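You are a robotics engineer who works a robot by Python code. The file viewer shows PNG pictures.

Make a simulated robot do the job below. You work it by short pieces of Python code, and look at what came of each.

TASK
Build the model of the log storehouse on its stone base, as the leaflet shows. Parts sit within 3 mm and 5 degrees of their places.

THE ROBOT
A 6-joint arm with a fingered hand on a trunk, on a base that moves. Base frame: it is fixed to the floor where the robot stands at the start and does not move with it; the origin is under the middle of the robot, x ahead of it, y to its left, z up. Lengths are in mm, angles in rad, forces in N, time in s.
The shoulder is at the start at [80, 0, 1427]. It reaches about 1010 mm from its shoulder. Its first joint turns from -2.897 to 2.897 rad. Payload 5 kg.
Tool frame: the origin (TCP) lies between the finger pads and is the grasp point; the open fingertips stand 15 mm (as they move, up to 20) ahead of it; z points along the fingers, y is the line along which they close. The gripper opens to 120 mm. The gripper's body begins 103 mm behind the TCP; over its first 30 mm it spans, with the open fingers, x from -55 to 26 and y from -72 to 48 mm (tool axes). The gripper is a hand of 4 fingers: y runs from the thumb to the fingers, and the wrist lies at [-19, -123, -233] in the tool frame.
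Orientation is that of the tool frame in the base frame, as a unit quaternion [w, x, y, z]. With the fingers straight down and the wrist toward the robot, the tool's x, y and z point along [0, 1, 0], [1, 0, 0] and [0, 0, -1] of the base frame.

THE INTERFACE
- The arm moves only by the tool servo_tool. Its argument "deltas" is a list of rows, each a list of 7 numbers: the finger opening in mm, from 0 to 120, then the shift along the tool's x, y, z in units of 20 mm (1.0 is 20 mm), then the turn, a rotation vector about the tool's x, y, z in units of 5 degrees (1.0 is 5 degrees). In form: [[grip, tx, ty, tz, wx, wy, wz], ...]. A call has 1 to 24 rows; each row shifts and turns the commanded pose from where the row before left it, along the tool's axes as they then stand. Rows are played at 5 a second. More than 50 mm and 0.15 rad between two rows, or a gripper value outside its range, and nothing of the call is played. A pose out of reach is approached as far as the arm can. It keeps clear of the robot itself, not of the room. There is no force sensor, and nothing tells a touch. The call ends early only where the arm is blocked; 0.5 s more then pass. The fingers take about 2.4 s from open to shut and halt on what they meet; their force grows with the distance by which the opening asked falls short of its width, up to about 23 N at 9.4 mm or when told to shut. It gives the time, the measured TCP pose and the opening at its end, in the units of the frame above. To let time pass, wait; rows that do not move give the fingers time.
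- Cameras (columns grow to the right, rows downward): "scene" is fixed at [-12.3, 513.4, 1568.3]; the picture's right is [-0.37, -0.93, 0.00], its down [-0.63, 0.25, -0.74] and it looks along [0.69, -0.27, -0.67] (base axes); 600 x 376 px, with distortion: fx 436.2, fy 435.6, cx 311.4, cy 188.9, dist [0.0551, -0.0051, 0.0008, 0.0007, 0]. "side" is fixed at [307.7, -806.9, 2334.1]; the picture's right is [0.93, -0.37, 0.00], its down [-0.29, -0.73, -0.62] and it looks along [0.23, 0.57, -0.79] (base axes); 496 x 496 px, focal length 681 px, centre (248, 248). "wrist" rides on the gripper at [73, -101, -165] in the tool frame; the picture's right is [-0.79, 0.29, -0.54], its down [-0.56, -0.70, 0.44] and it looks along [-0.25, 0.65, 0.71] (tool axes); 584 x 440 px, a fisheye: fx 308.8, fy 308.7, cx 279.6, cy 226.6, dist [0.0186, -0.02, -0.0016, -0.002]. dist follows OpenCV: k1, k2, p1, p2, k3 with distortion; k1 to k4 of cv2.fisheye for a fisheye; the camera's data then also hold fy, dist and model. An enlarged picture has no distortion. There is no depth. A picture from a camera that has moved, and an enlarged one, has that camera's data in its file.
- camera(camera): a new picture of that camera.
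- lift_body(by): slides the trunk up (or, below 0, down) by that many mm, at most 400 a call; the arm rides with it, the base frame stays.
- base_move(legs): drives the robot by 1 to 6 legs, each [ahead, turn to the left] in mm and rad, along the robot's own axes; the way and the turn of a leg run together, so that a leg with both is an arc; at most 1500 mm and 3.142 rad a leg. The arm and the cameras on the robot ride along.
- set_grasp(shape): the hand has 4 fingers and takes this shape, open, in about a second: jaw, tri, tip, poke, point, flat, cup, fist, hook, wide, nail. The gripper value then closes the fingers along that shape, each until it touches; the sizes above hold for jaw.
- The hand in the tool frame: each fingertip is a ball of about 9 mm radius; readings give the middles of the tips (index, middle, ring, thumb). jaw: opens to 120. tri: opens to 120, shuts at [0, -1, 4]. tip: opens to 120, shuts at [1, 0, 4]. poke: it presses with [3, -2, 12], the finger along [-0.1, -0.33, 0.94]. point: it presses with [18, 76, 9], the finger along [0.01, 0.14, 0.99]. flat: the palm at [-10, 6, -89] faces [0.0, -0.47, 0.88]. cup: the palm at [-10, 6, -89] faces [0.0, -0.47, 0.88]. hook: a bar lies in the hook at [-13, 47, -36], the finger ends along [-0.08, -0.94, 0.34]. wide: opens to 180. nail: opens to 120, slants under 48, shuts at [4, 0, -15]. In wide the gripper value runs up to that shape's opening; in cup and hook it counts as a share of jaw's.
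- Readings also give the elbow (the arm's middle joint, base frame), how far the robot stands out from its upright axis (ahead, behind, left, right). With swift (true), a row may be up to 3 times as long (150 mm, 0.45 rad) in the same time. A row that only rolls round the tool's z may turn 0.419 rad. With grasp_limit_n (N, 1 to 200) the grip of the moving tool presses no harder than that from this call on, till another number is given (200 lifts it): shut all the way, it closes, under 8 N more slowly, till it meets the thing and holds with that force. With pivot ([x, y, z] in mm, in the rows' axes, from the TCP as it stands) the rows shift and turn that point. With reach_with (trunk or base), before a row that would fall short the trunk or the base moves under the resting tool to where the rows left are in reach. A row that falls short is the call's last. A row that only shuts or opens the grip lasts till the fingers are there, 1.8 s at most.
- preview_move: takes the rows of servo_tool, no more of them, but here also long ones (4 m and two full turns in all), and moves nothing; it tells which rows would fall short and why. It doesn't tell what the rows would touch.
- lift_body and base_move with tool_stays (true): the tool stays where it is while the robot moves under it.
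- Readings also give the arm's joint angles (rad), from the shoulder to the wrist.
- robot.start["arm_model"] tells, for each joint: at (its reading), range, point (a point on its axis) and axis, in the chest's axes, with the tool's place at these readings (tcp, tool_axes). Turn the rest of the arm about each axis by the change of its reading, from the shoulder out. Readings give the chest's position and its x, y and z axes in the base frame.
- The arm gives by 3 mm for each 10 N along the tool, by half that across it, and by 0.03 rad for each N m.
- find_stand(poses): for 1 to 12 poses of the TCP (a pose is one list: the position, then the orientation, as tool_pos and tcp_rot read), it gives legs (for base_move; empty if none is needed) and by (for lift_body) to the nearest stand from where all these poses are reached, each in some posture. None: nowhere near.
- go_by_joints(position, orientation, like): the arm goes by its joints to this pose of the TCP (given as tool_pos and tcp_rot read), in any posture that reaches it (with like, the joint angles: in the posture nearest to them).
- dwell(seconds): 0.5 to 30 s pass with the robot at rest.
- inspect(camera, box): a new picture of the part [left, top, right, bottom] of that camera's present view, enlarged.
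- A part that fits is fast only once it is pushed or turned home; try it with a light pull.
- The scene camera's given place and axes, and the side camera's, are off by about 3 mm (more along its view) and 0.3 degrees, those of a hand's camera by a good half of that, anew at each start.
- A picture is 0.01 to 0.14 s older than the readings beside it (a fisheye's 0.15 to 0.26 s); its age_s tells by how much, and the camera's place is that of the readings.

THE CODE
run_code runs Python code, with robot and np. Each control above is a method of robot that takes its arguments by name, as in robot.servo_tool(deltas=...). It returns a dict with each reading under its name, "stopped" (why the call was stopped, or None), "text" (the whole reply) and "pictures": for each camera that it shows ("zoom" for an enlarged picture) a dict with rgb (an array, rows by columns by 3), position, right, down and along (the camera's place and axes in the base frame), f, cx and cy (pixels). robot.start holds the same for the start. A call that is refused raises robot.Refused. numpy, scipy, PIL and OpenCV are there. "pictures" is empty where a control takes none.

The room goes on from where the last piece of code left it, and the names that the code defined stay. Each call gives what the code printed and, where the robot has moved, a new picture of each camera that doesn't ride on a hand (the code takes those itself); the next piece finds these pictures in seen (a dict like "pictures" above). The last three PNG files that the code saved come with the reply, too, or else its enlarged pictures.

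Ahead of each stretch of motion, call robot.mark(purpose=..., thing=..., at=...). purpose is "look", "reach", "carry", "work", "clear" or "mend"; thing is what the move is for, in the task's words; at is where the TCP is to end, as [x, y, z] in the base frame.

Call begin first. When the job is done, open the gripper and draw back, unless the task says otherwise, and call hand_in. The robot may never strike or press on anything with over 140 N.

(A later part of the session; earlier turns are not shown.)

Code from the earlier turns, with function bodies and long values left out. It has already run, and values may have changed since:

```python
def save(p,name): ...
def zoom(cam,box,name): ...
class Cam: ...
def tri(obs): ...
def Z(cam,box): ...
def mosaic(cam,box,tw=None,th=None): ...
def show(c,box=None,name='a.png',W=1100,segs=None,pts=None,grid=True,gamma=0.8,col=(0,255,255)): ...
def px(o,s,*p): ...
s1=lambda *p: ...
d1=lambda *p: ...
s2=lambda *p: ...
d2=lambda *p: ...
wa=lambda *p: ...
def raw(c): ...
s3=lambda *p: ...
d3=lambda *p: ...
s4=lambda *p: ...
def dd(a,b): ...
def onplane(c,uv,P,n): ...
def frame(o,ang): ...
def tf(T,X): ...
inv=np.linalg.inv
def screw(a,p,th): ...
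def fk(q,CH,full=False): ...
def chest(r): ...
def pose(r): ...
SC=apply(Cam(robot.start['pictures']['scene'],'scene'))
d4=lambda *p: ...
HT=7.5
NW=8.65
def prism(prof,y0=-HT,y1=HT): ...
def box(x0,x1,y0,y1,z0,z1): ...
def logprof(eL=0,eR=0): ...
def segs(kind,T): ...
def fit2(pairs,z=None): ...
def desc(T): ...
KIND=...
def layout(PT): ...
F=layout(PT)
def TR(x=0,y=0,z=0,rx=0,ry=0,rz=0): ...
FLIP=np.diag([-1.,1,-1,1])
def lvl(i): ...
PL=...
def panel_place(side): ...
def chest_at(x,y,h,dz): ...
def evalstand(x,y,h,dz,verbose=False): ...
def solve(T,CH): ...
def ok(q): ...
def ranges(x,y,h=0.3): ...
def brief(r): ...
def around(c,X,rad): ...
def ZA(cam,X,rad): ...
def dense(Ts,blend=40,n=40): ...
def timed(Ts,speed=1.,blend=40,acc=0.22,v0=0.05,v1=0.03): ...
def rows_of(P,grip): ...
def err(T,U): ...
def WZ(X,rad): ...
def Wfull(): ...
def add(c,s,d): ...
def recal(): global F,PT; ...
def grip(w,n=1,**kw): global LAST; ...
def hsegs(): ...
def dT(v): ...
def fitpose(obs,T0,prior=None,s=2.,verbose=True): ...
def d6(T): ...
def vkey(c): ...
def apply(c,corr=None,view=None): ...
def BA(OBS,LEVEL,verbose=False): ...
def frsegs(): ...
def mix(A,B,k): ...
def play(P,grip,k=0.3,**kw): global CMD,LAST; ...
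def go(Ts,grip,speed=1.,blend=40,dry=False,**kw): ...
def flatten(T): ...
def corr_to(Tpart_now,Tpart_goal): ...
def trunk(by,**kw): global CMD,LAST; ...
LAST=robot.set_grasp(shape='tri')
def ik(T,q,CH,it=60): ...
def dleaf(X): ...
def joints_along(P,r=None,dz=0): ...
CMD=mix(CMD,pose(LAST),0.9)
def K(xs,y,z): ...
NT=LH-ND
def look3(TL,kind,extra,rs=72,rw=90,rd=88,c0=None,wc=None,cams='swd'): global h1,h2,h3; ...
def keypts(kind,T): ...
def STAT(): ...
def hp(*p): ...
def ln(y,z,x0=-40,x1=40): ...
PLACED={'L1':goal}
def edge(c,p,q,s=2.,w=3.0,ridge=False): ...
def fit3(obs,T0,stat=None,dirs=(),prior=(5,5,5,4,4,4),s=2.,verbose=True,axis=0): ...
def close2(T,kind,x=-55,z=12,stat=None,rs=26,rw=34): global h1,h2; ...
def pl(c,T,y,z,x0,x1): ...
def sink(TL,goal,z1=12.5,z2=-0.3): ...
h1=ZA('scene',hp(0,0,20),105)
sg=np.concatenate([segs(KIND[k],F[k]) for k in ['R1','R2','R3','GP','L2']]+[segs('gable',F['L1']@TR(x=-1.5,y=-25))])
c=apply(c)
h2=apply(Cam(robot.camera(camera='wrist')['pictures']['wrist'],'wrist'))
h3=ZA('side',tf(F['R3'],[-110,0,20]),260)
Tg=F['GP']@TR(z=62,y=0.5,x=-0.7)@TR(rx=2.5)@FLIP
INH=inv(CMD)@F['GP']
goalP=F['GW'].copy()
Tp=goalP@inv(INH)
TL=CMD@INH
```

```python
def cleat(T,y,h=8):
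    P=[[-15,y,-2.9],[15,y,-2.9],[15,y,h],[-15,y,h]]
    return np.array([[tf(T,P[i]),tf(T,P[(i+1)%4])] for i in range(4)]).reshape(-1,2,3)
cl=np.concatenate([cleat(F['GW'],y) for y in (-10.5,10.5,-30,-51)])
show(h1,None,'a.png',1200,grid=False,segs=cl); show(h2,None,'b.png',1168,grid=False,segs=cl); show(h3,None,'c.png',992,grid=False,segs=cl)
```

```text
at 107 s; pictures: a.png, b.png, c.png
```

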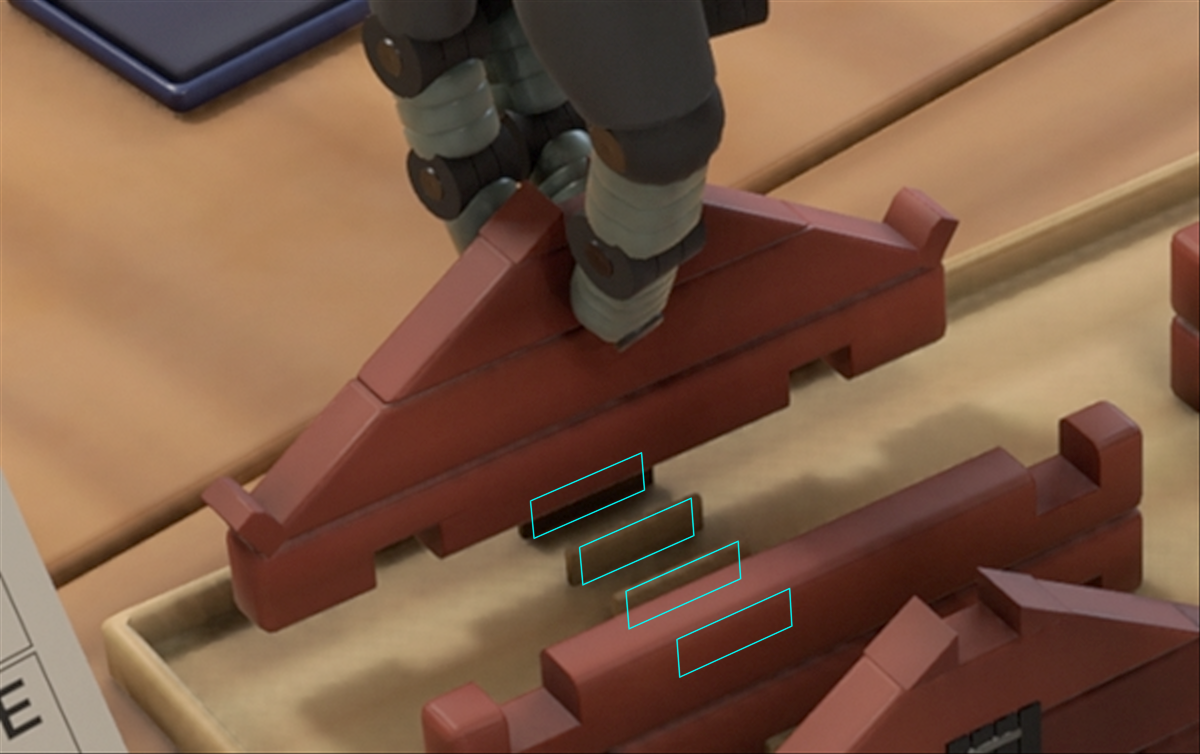

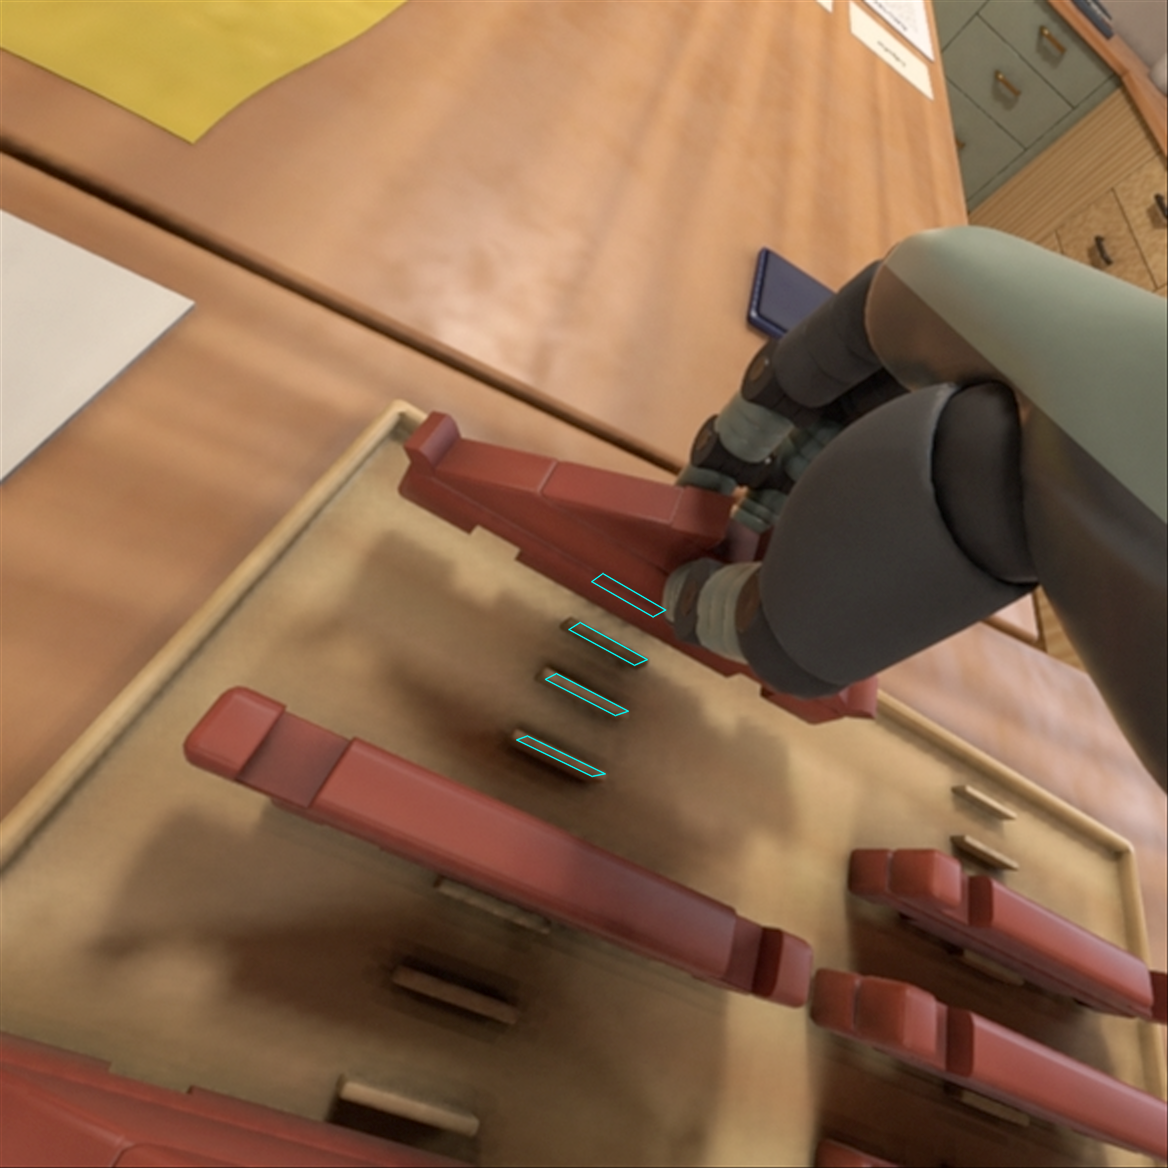

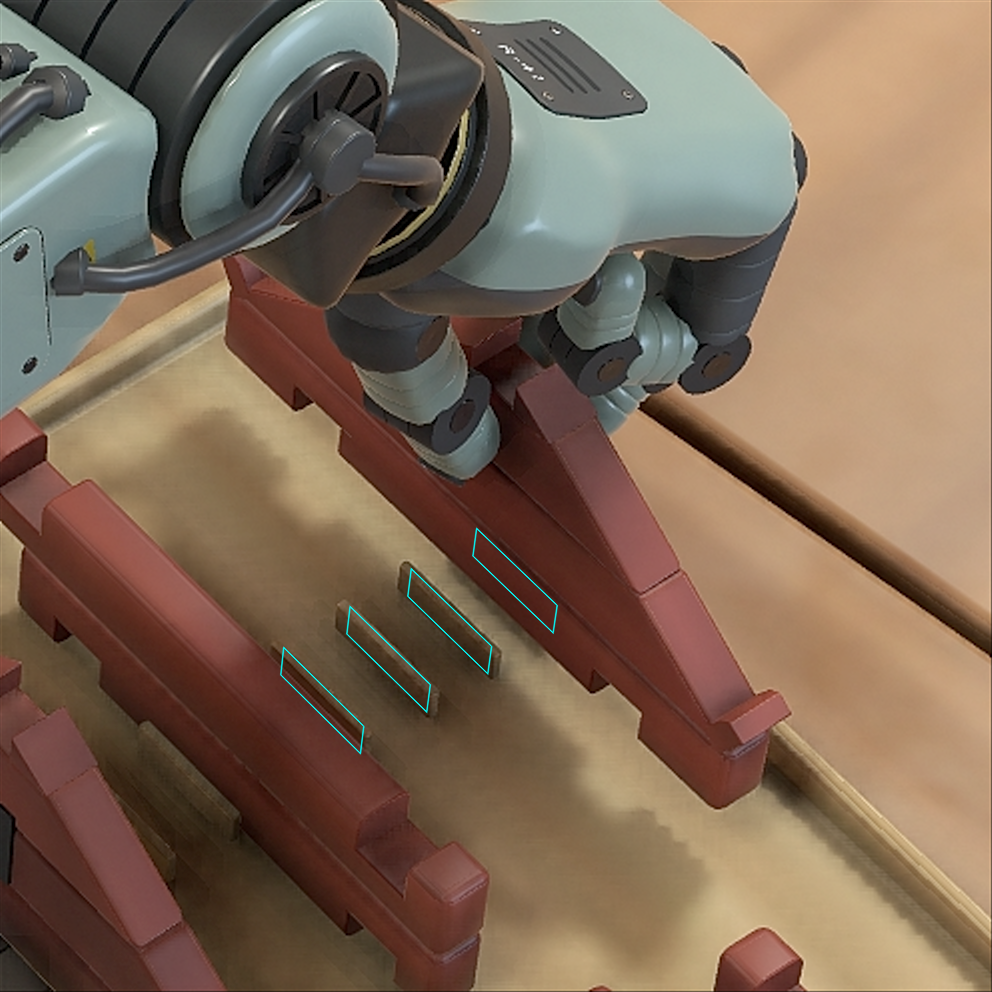

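```python
TL0=TL.copy()
TL=fit3([(h1,[([-94.7,HT,30.6],(202,495)),([94.7,-HT,30.6],(959,222)),([-55-NW,-HT,0],(376,587)),([-55+NW,-HT,0],(443,556)),([55-NW,-HT,0],(790,406)),([55+NW,-HT,0],(851,378))]),
 (h3,[([-55-NW,-HT,0],(295,409)),([-55+NW,-HT,0],(339,452)),([55-NW,-HT,0],(592,692)),([55+NW,-HT,0],(639,738)),([94.7,HT,30.6],(790,716)),([7.7,HT,76.3],(560,363))])],TL0)
print(d6(inv(goalP)@TL))
go([corr_to(TL,TR(z=13)@goalP),corr_to(TL,TR(z=0.0)@goalP)],0,speed=0.1,blend=1,k=0.0)
look3(goalP,'gable',None,rs=85,rw=130,rd=120,c0=tf(goalP,[0,0,25]),cams='sd')
```

```text
res [0.63 0.42 0.3  0.15 0.21 0.18 0.   0.39 0.15 0.12 0.72 0.33] 
 sd [0.11 0.18 0.18 0.31 0.15 0.15] view [0. 0. 0. 0. 0. 0.]
xyz [-0.99  1.12 18.02] rxyz [0.34 0.23 0.3 ]
rows 4 unreached 0 elbow 0.95..1.01 pitch -0.92..-0.87 roll 0.11..0.13 leaflet 98
t 108.2 stop None pos [977.7, 252.9, 819.4] w 12.6 q [-0.361, 0.562, 0.0, 1.016, -0.094, -0.897, 0.136] trunk [-687.0, 153.0] base [220.5, 3.2, -0.006]
  tips [[11.0, 14.0, 4.9], [-11.9, 13.8, 4.3], [-33.3, -4.9, -77.7], [0.8, -15.3, 2.9]]
  off aim: dp [-0.34  0.61  0.04] drot(deg) [-0.11 -0.18 -0.17]
at 108 s; pictures: scene, side, a.png, c.png
```

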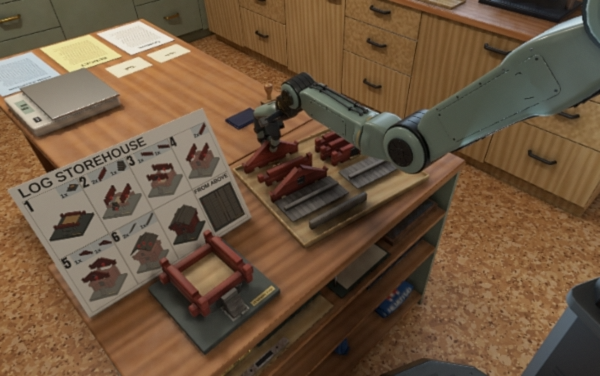

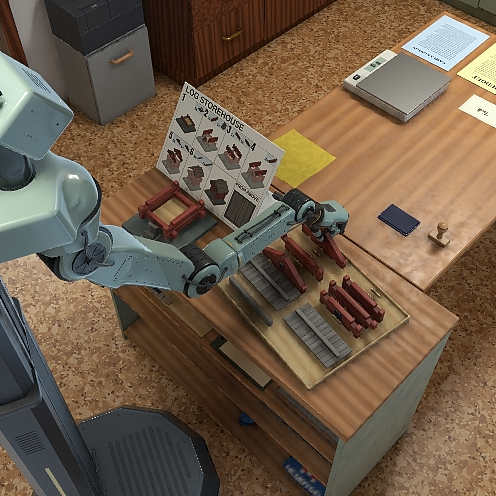

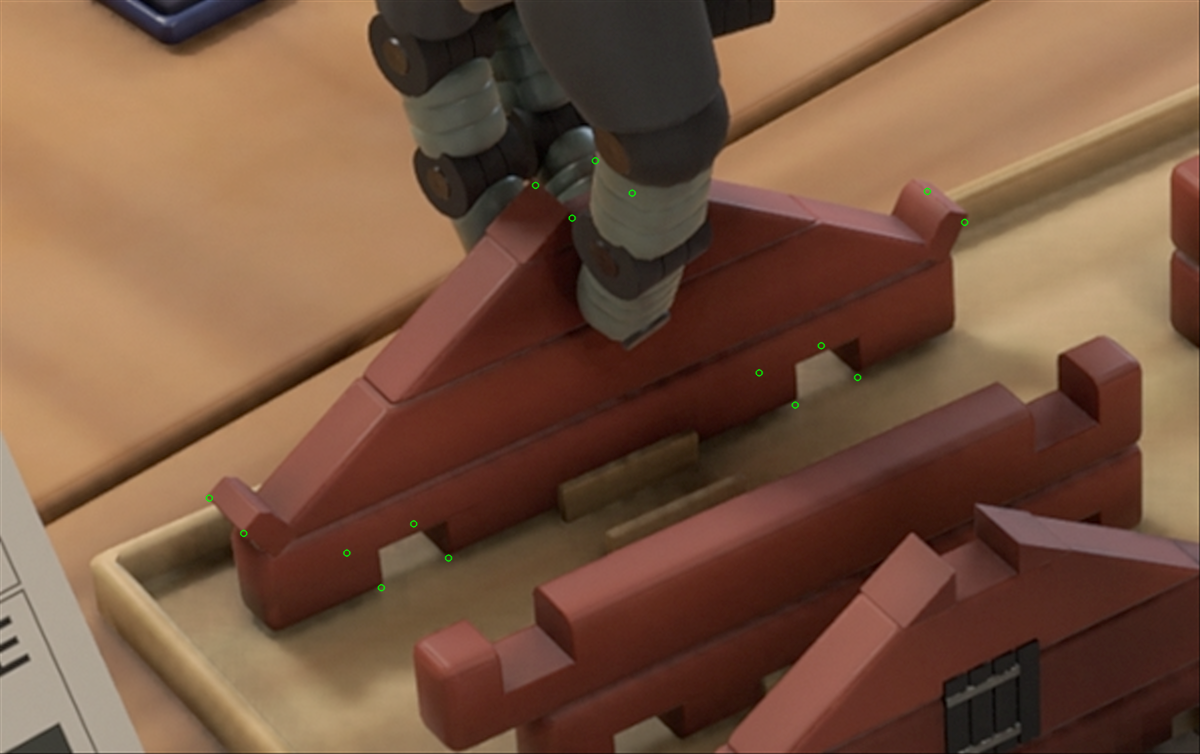

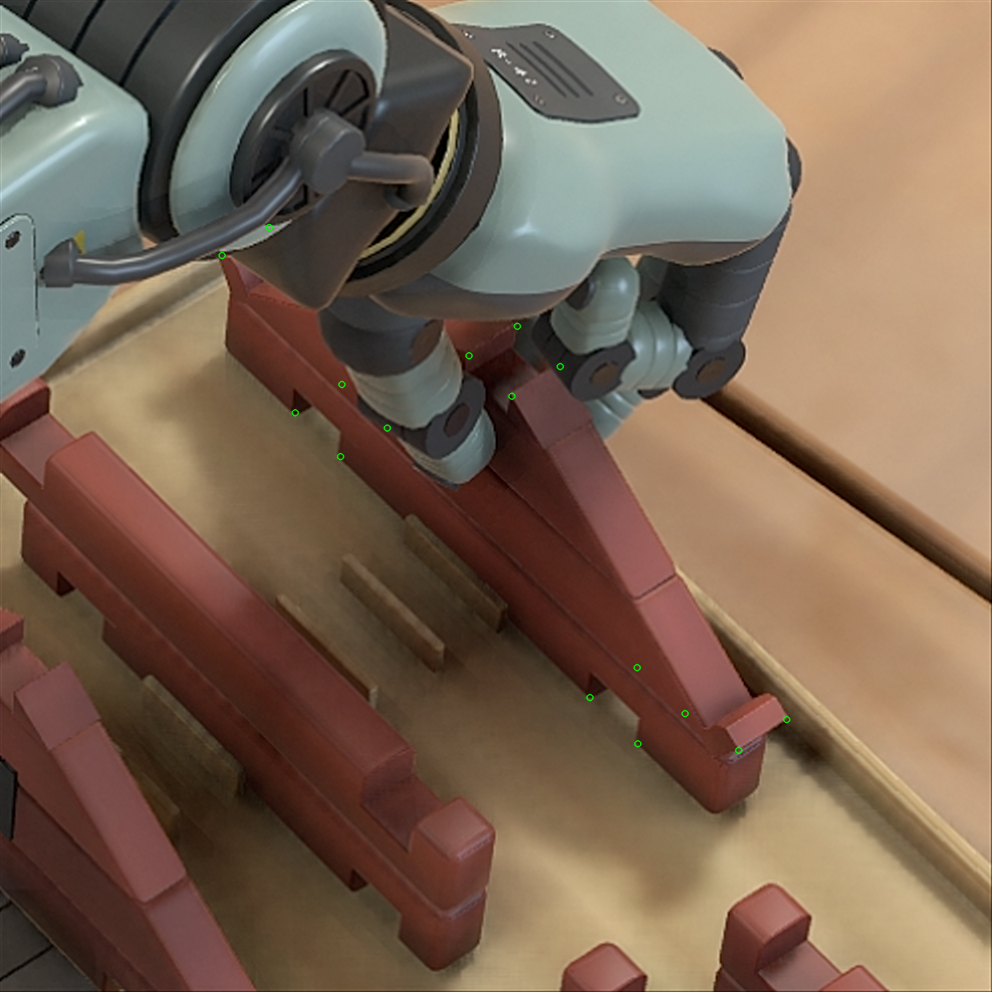

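```python
F['GWold']=F['GW'].copy(); F['GPold']=F['GP'].copy()
F['GP']=goalP.copy(); F['GW']=F['L1']@TR(x=-1.5,y=-25)@TR(z=0.24)
HELD=None
robot.mark(purpose='clear',thing='plain gable',at=[float(v) for v in (TR(z=45)@CMD)[:3,3]])
grip(25)
Tg=F['R3']@TR(z=39,y=2.8,x=0.5)@TR(rx=-10)@FLIP
robot.mark(purpose='reach',thing='plain back log',at=[float(v) for v in Tg[:3,3]])
go([TR(z=48)@CMD,TR(z=62)@Tg,TR(z=32)@Tg],lambda i,n:25 if i<4 else 19,speed=0.8,blend=16,k=0.1)
look3(F['R3'],'log',None,rs=75,rw=110,rd=110,c0=tf(F['R3'],[0,0,35]))
```

```text
t 109.7 stop None pos [977.7, 251.5, 818.5] w 25.2 q [-0.36, 0.56, 0.0, 1.018, -0.093, -0.897, 0.136] trunk [-687.0, 153.0] base [220.5, 3.2, -0.006]
  tips [[12.8, 21.3, 5.3], [-11.6, 21.5, 4.7], [-32.9, -9.4, -67.7], [-0.3, -23.1, 3.2]]
rows 12 unreached 0 elbow 0.86..1.12 pitch -1.19..-0.87 roll -0.28..0.13 leaflet 98
t 112.5 stop None pos [993.7, 40.1, 828.5] w 16.5 q [-0.009, 0.656, 0.0, 0.941, 0.127, -1.138, -0.283] trunk [-687.0, 153.0] base [220.5, 3.2, -0.006]
  tips [[10.6, 17.8, 5.1], [-11.1, 18.0, 5.6], [-32.8, -8.4, -64.8], [-0.5, -19.4, 4.4]]
  off aim: dp [-0.42  1.3   0.24] drot(deg) [ 0.01 -0.18  0.22]
at 113 s; pictures: scene, side, a.png, b.png, c.png
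```

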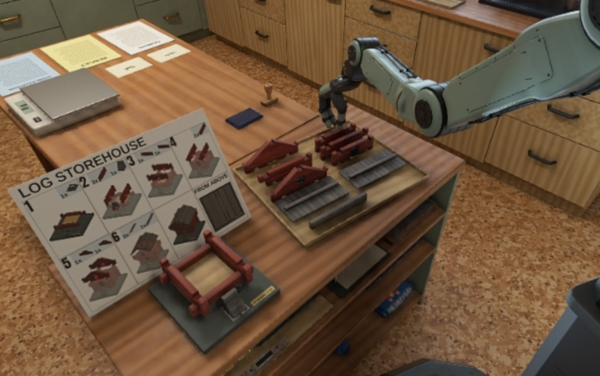

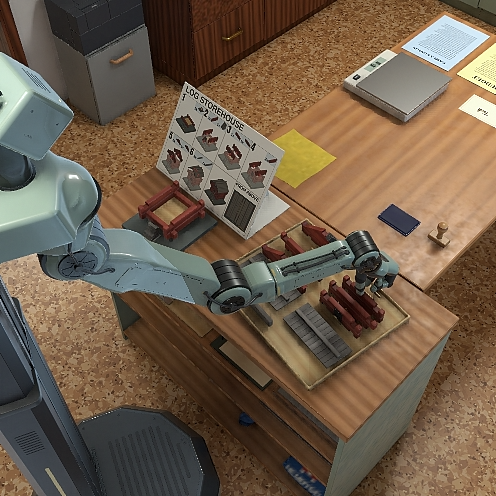

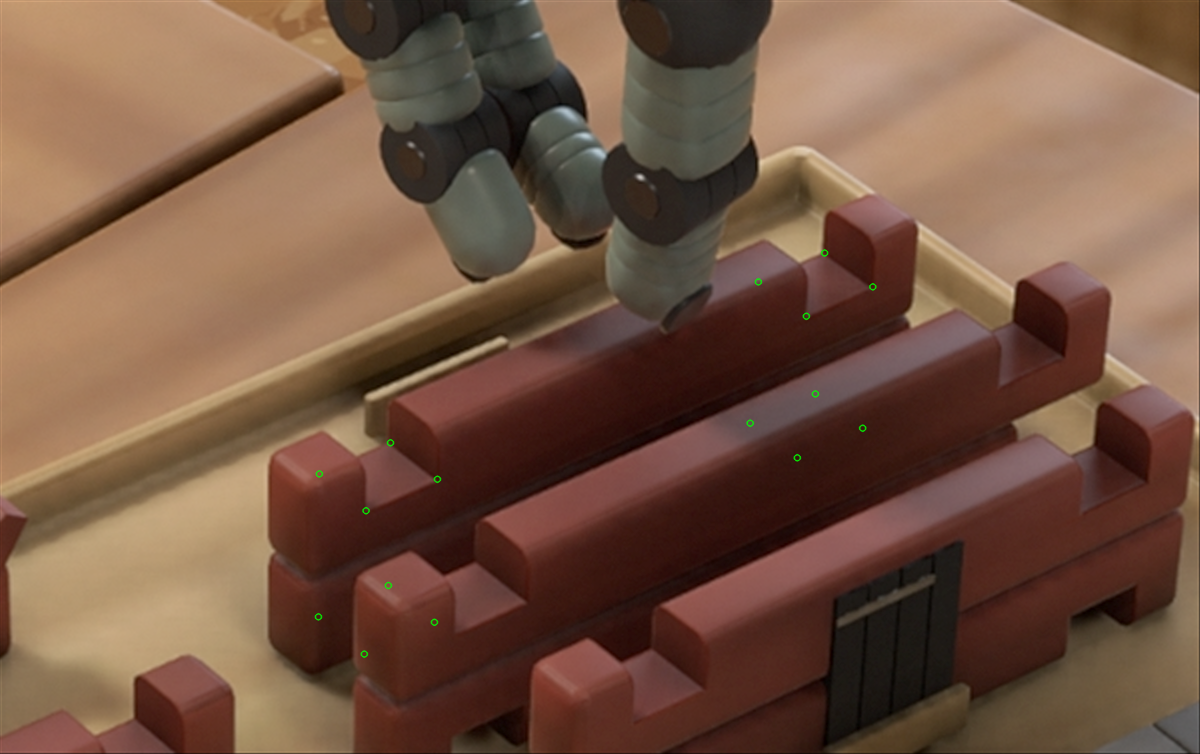

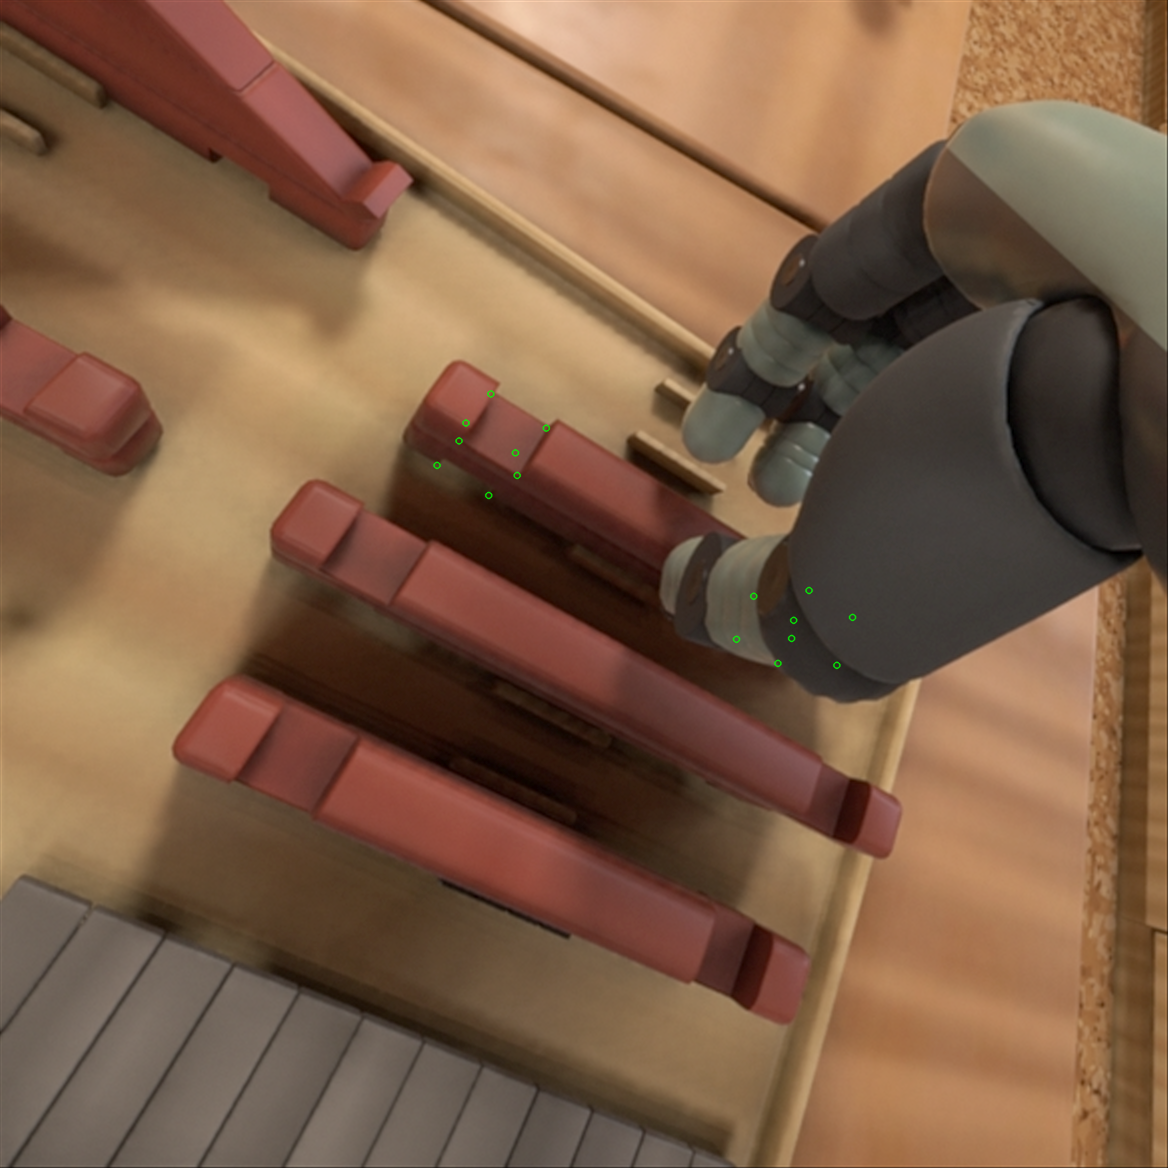

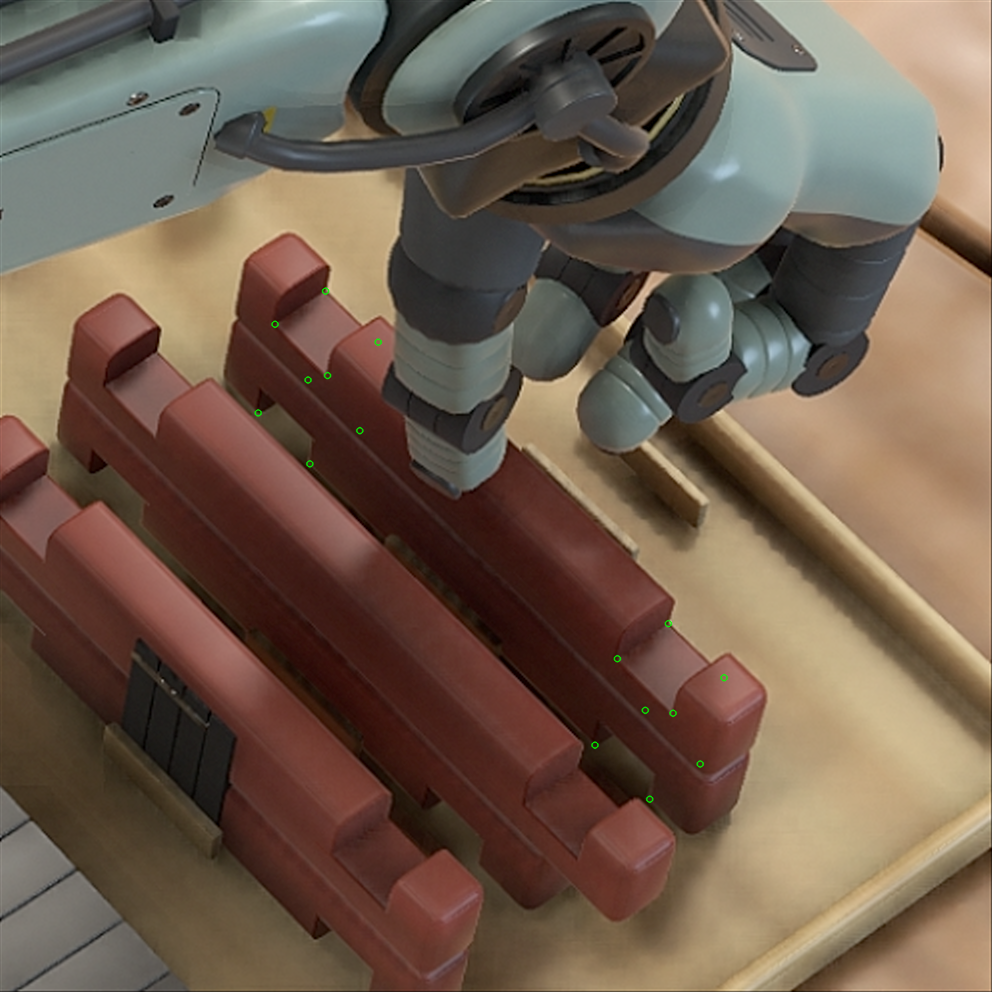

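```python
go([Tg],19,speed=0.2,k=0.1)
print(d6(inv(F['R3'])@pose(LAST)))
grip(0,grasp_limit_n=8)
print(d6(inv(F['R3'])@pose(LAST)))
look3(F['R3'],'log',None,rs=75,rw=110,rd=110,c0=tf(F['R3'],[0,0,35]))
```

```text
rows 5 unreached 0 elbow 0.72..0.86 pitch -1.11..-0.99 roll -0.30..-0.28 leaflet 298
t 113.9 stop None pos [995.5, 40.5, 797.2] w 16.5 q [-0.01, 0.675, 0.0, 0.813, 0.134, -1.03, -0.298] trunk [-687.0, 153.0] base [220.5, 3.2, -0.006]
  tips [[10.6, 17.8, 5.1], [-11.1, 18.0, 5.6], [-32.8, -8.4, -64.8], [-0.5, -19.4, 4.4]]
  off aim: dp [1.38 1.7  0.94] drot(deg) [-0.03 -0.44  0.3 ]
xyz [-0.8   4.56 39.94] rxyz [-170.41    0.14 -179.7 ]
t 115.0 stop None pos [995.3, 40.4, 796.9] w 11.9 q [-0.01, 0.674, 0.0, 0.815, 0.133, -1.03, -0.298] trunk [-687.0, 153.0] base [220.5, 3.2, -0.006]
  tips [[12.0, 15.1, 5.6], [-11.9, 15.2, 5.6], [-33.2, -8.6, -71.3], [-0.2, -15.2, 3.4]]
xyz [-0.75  4.34 39.64] rxyz [-170.41    0.14 -179.7 ]
at 115 s; pictures: scene, side, a.png, b.png, c.png
```

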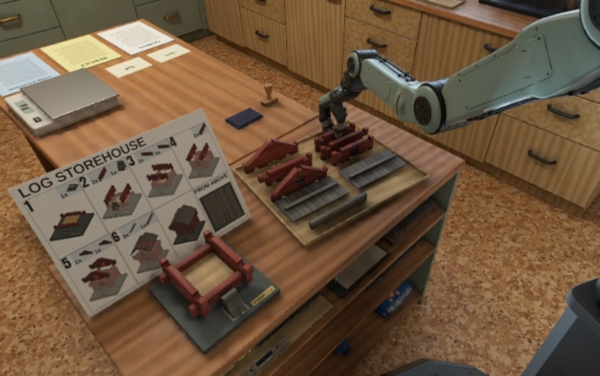

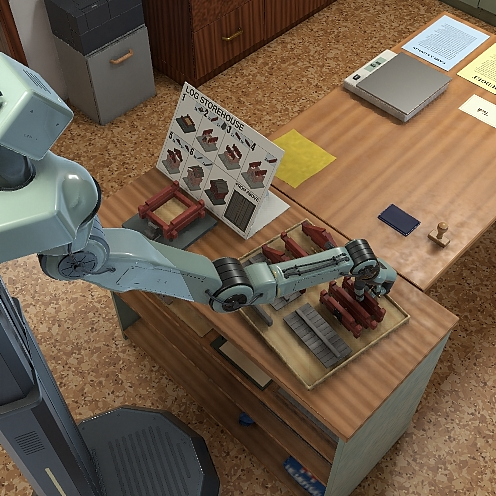

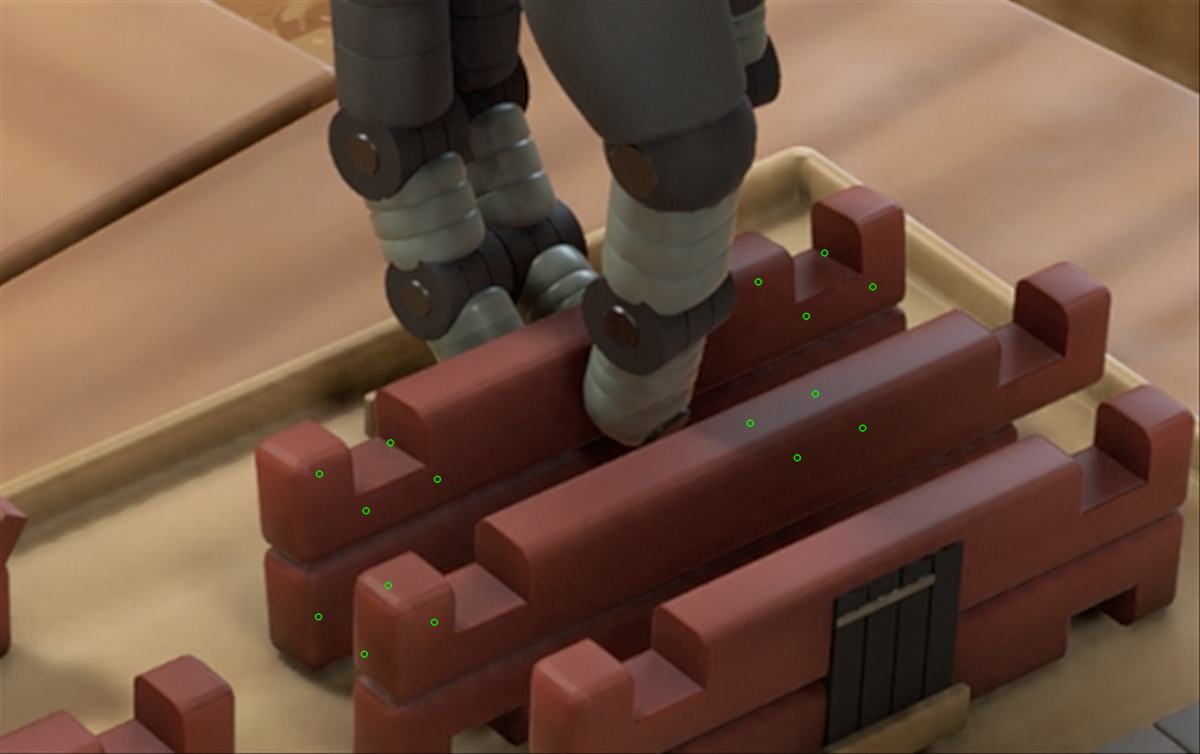

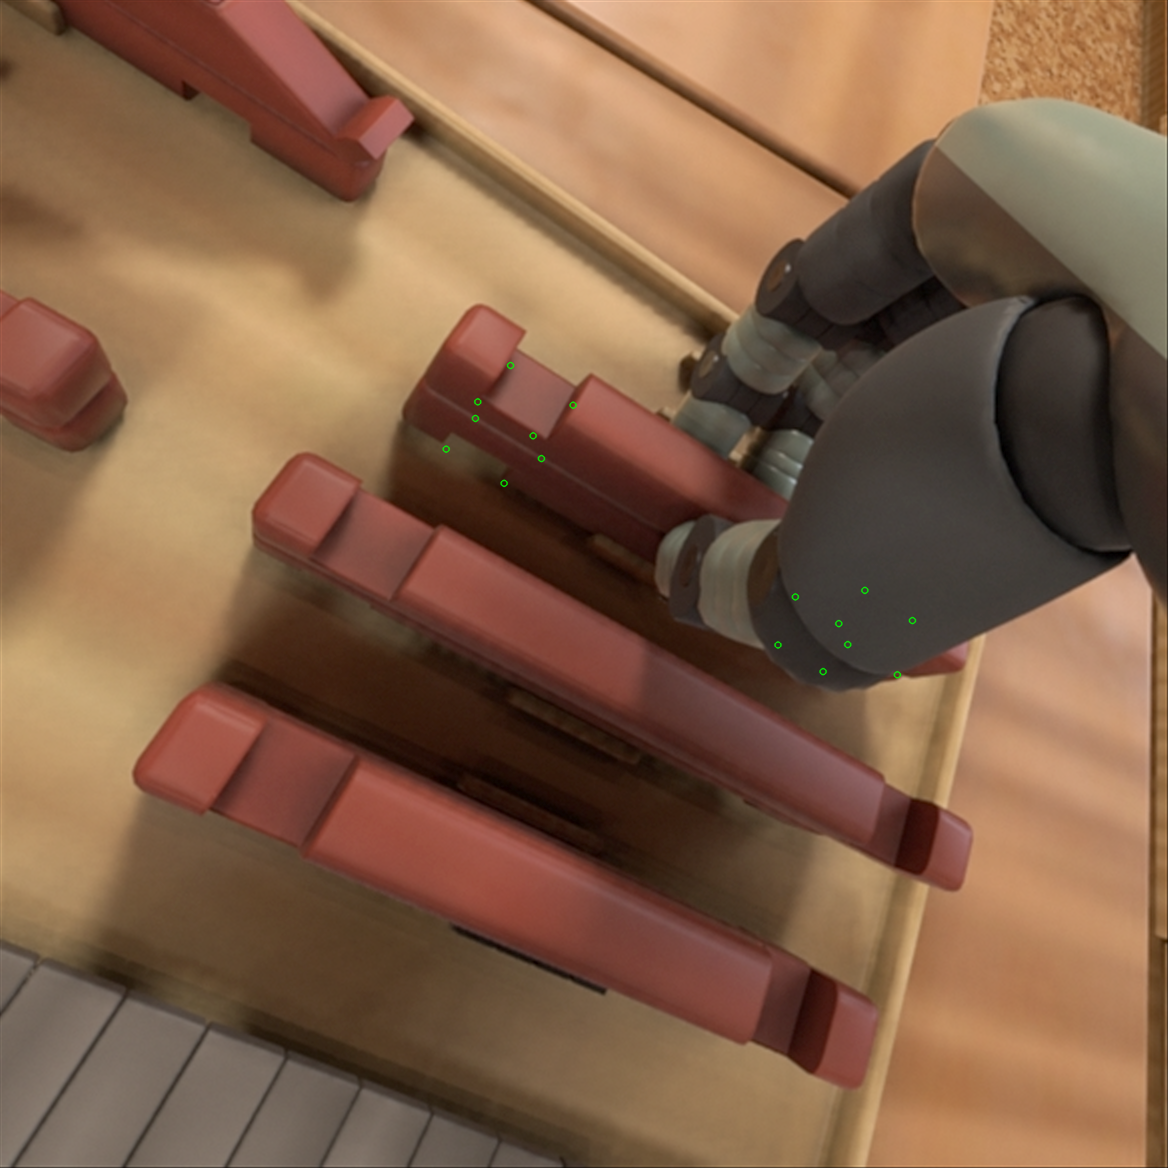

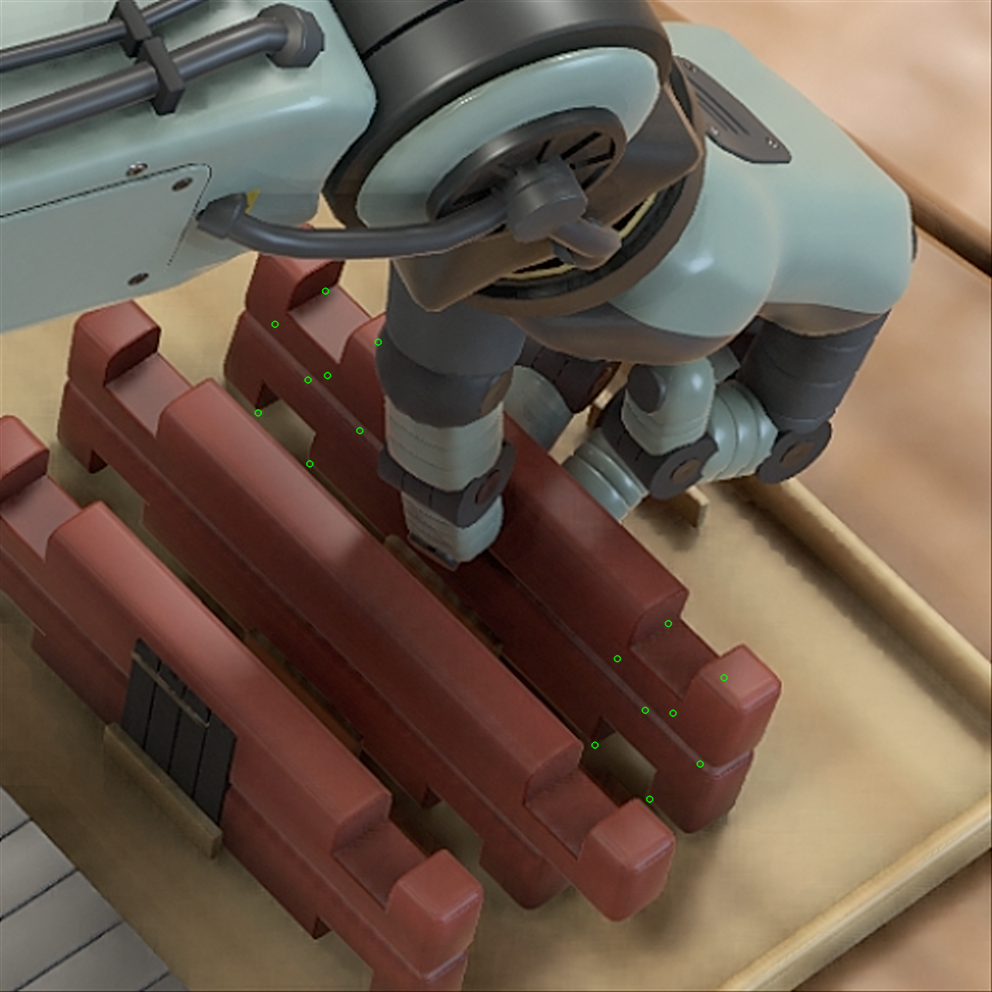

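```python
TL=fit3([(h1,[([-55-NW,-HT,NT],(354,495)),([-55+NW,-HT,NT],(425,463)),([55-NW,-HT,NT],(795,302)),([55+NW,-HT,NT],(861,273)),([-55+NW,HT,NT],(380,436)),([55+NW,HT,NT],(815,247))]),
 (h3,[([-55-NW,-HT,NT],(287,309)),([-55+NW,-HT,NT],(340,361)),([55-NW,-HT,NT],(632,645)),([55+NW,-HT,NT],(686,699)),([55-NW,HT,NT],(683,617)),([55-NW,-HT,0],(597,739)),([55+NW,-HT,0],(651,793)),([-55+NW,-HT,0],(311,458))])],F['R3'])
print(d6(inv(F['R3'])@TL))
INH=inv(CMD)@TL; HELD=('log',INH); print(d6(INH))
goal=F['H']@PL['R3']; Tp=goal@inv(INH); print(d6(Tp))
W=[TR(z=130)@CMD,TR(z=62)@Tp,TR(z=28)@Tp]
P=go(W,0,speed=0.9,blend=60,dry=True)
for T in P: print(tf(T@INH,[0,0,-2.7]).round(0),end=' ')
```

```text
res [0.12 0.06 0.21 0.15 0.6  0.69 0.54 0.36 0.39 0.33 0.78 0.24 0.21 0.03] 
 sd [0.13 0.23 0.17 0.42 0.16 0.15] view [0. 0. 0. 0. 0. 0.]
xyz [-0.13  0.29  0.87] rxyz [-5.67  0.17  0.03]
xyz [ 0.51  3.97 38.11] rxyz [-175.71   -0.18  179.96]
xyz [652.3  535.21 861.17] rxyz [-175.71    0.18  113.73]
rows 23 unreached 0 elbow 0.72..1.68 pitch -1.54..-0.99 roll -0.30..0.61 leaflet 51
[991.  39. 755.] [991.  39. 763.] [991.  39. 780.] [991.  39. 807.] [990.  40. 843.] [979.  57. 876.] [957.  90. 885.] [934. 123. 885.] [911. 156. 885.] [889. 190. 884.] [866. 223. 884.] [843. 256. 884.] [821. 290. 884.] [798. 323. 884.] [775. 356. 883.] [753. 390. 883.] [730. 423. 883.] [708. 455. 883.] [689. 483. 882.] [673. 506. 881.] [662. 523. 874.] [655. 533. 863.] [653. 536. 853.] [653. 536. 848.]
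at 115 s; pictures: none, as the robot has not moved
```

```python
robot.mark(purpose='carry',thing='plain back log',at=[float(v) for v in Tp[:3,3]])
play(P,0,k=0.1)
TL=CMD@INH
look3(TL,'log',None,rs=72,rw=120,rd=95)
```

```text
t 120.1 stop None pos [651.8, 535.4, 886.2] w 12.0 q [-1.073, 0.447, 0.0, 1.45, -0.34, -1.436, 0.618] trunk [-687.0, 153.0] base [220.5, 3.2, -0.006]
  tips [[12.0, 15.1, 5.6], [-11.2, 15.1, 5.2], [-32.8, -4.8, -78.1], [0.0, -15.8, 2.5]]
  off aim: dp [-0.5   0.19 -2.97] drot(deg) [-0.14 -0.06  0.05]
at 120 s; pictures: scene, side, a.png, b.png, c.png
```

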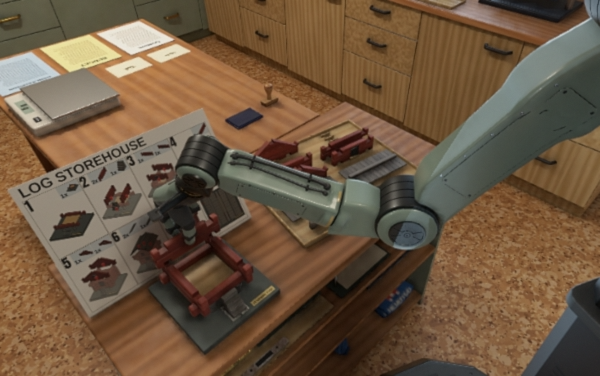

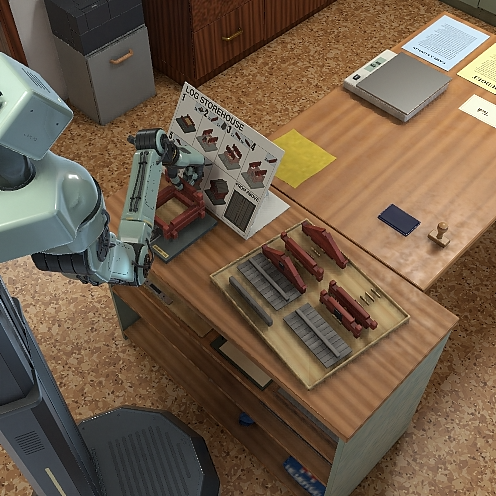

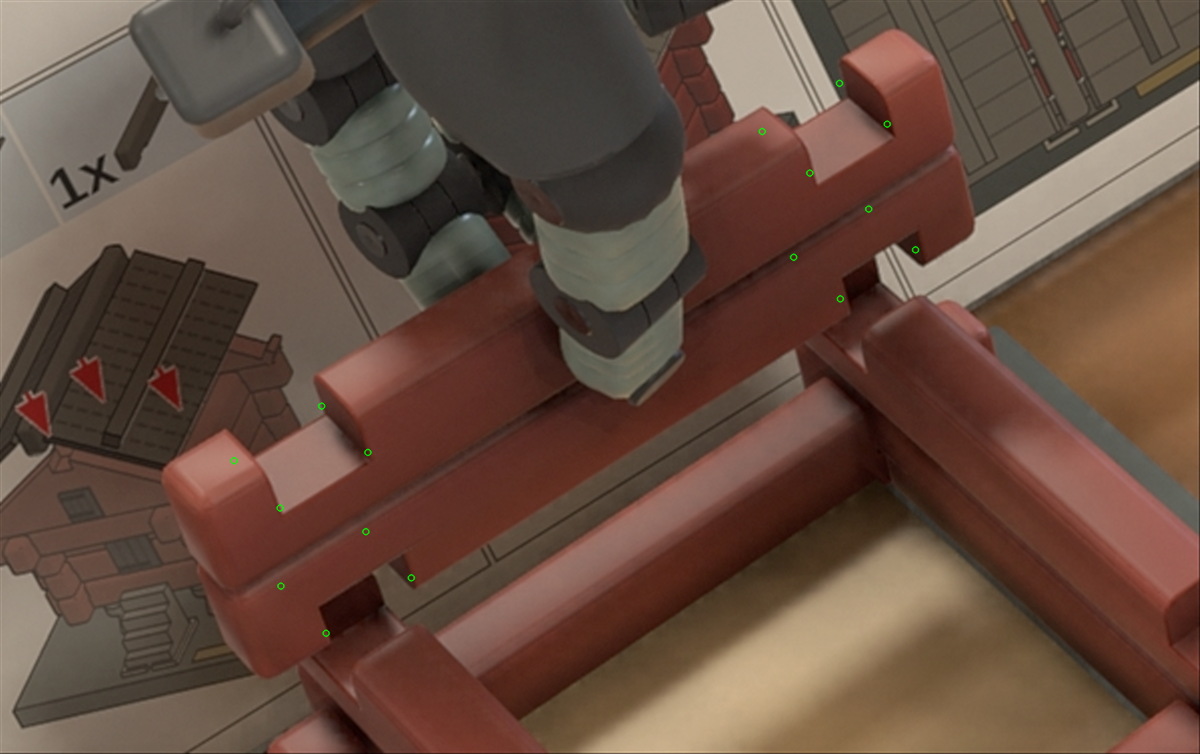

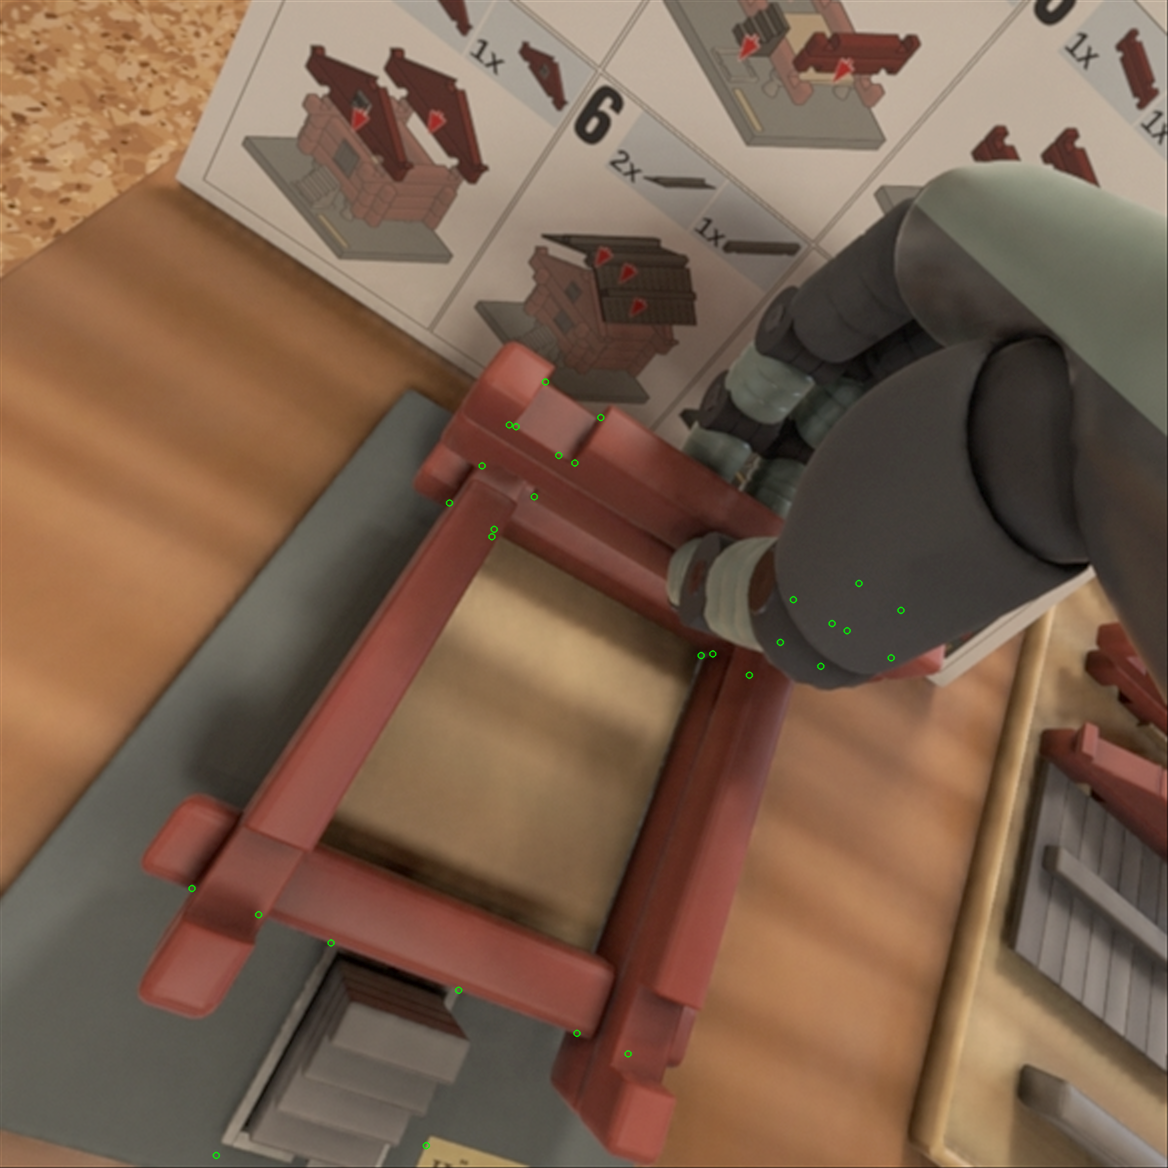

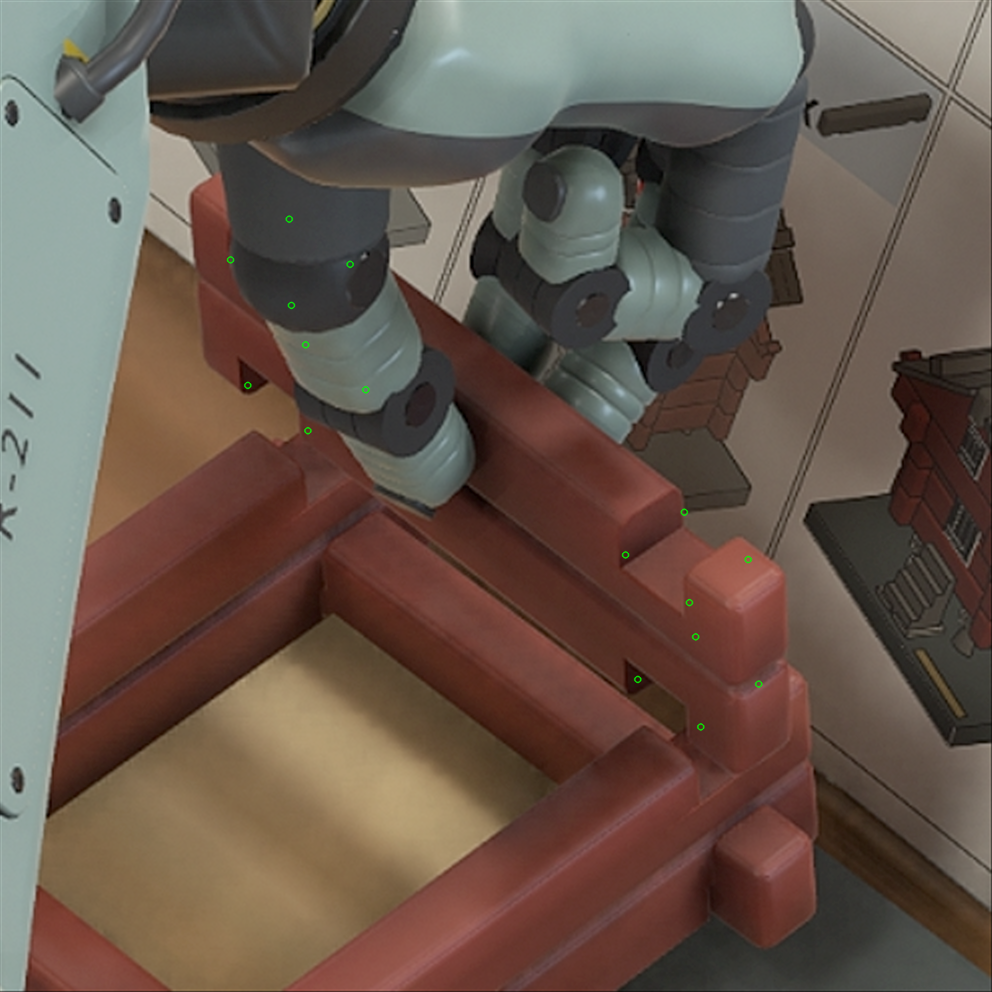

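```python
TL0=TL.copy()
TL=fit3([(h1,[([-55-NW,-HT,NT],(283,515)),([-55+NW,-HT,NT],(368,462)),([-55+NW,HT,NT],(326,416)),([55-NW,-HT,NT],(817,186)),([55+NW,-HT,NT],(893,137)),([55+NW,HT,NT],(848,98)),
   ([-55-NW,-HT,8.7],(319,606)),([-55+NW,-HT,8.7],(405,551)),([55-NW,-HT,8.7],(842,277)),([55+NW,-HT,8.7],(916,230))]),
 (h3,[([55-NW,-HT,NT],(624,567)),([55-NW,HT,NT],(683,527)),([55+NW,-HT,NT],(686,614)),([55-NW,-HT,8.7],(625,658)),([55+NW,-HT,8.7],(687,705)),([-55-NW,-HT,8.7],(239,357))])],TL0)
print(d6(inv(goal)@TL)); print(PLACED.keys() if hasattr(PLACED,'keys') else PLACED)
def kp2(T):
    return tf(T,[[x,y,z] for x in(-55-NW,-55+NW,55-NW,55+NW) for y,z in((-HT,NT),(HT,NT),(-HT,8.7))])
L13=np.r_[keypts('log',F['H']@PL['L1']),keypts('log',F['H']@PL['L3'])]
show(h1,None,'a.png',1200,grid=False,pts=np.r_[kp2(TL),L13],gamma=0.65); show(h3,None,'c.png',992,grid=False,pts=np.r_[kp2(TL),L13],gamma=0.65)
```

```text
res [0.42 0.87 0.6  0.48 0.3  0.51 0.57 0.66 0.75 0.39 0.63 0.69 0.39 0.57 0.84 0.57] 
 sd [0.14 0.26 0.24 0.56 0.19 0.16] view [0. 0. 0. 0. 0. 0.]
xyz [-0.15 -1.72 25.89] rxyz [-1.24  0.44 -0.51]
dict_keys(['L1', 'L3'])
at 120 s; pictures: a.png, c.png
```

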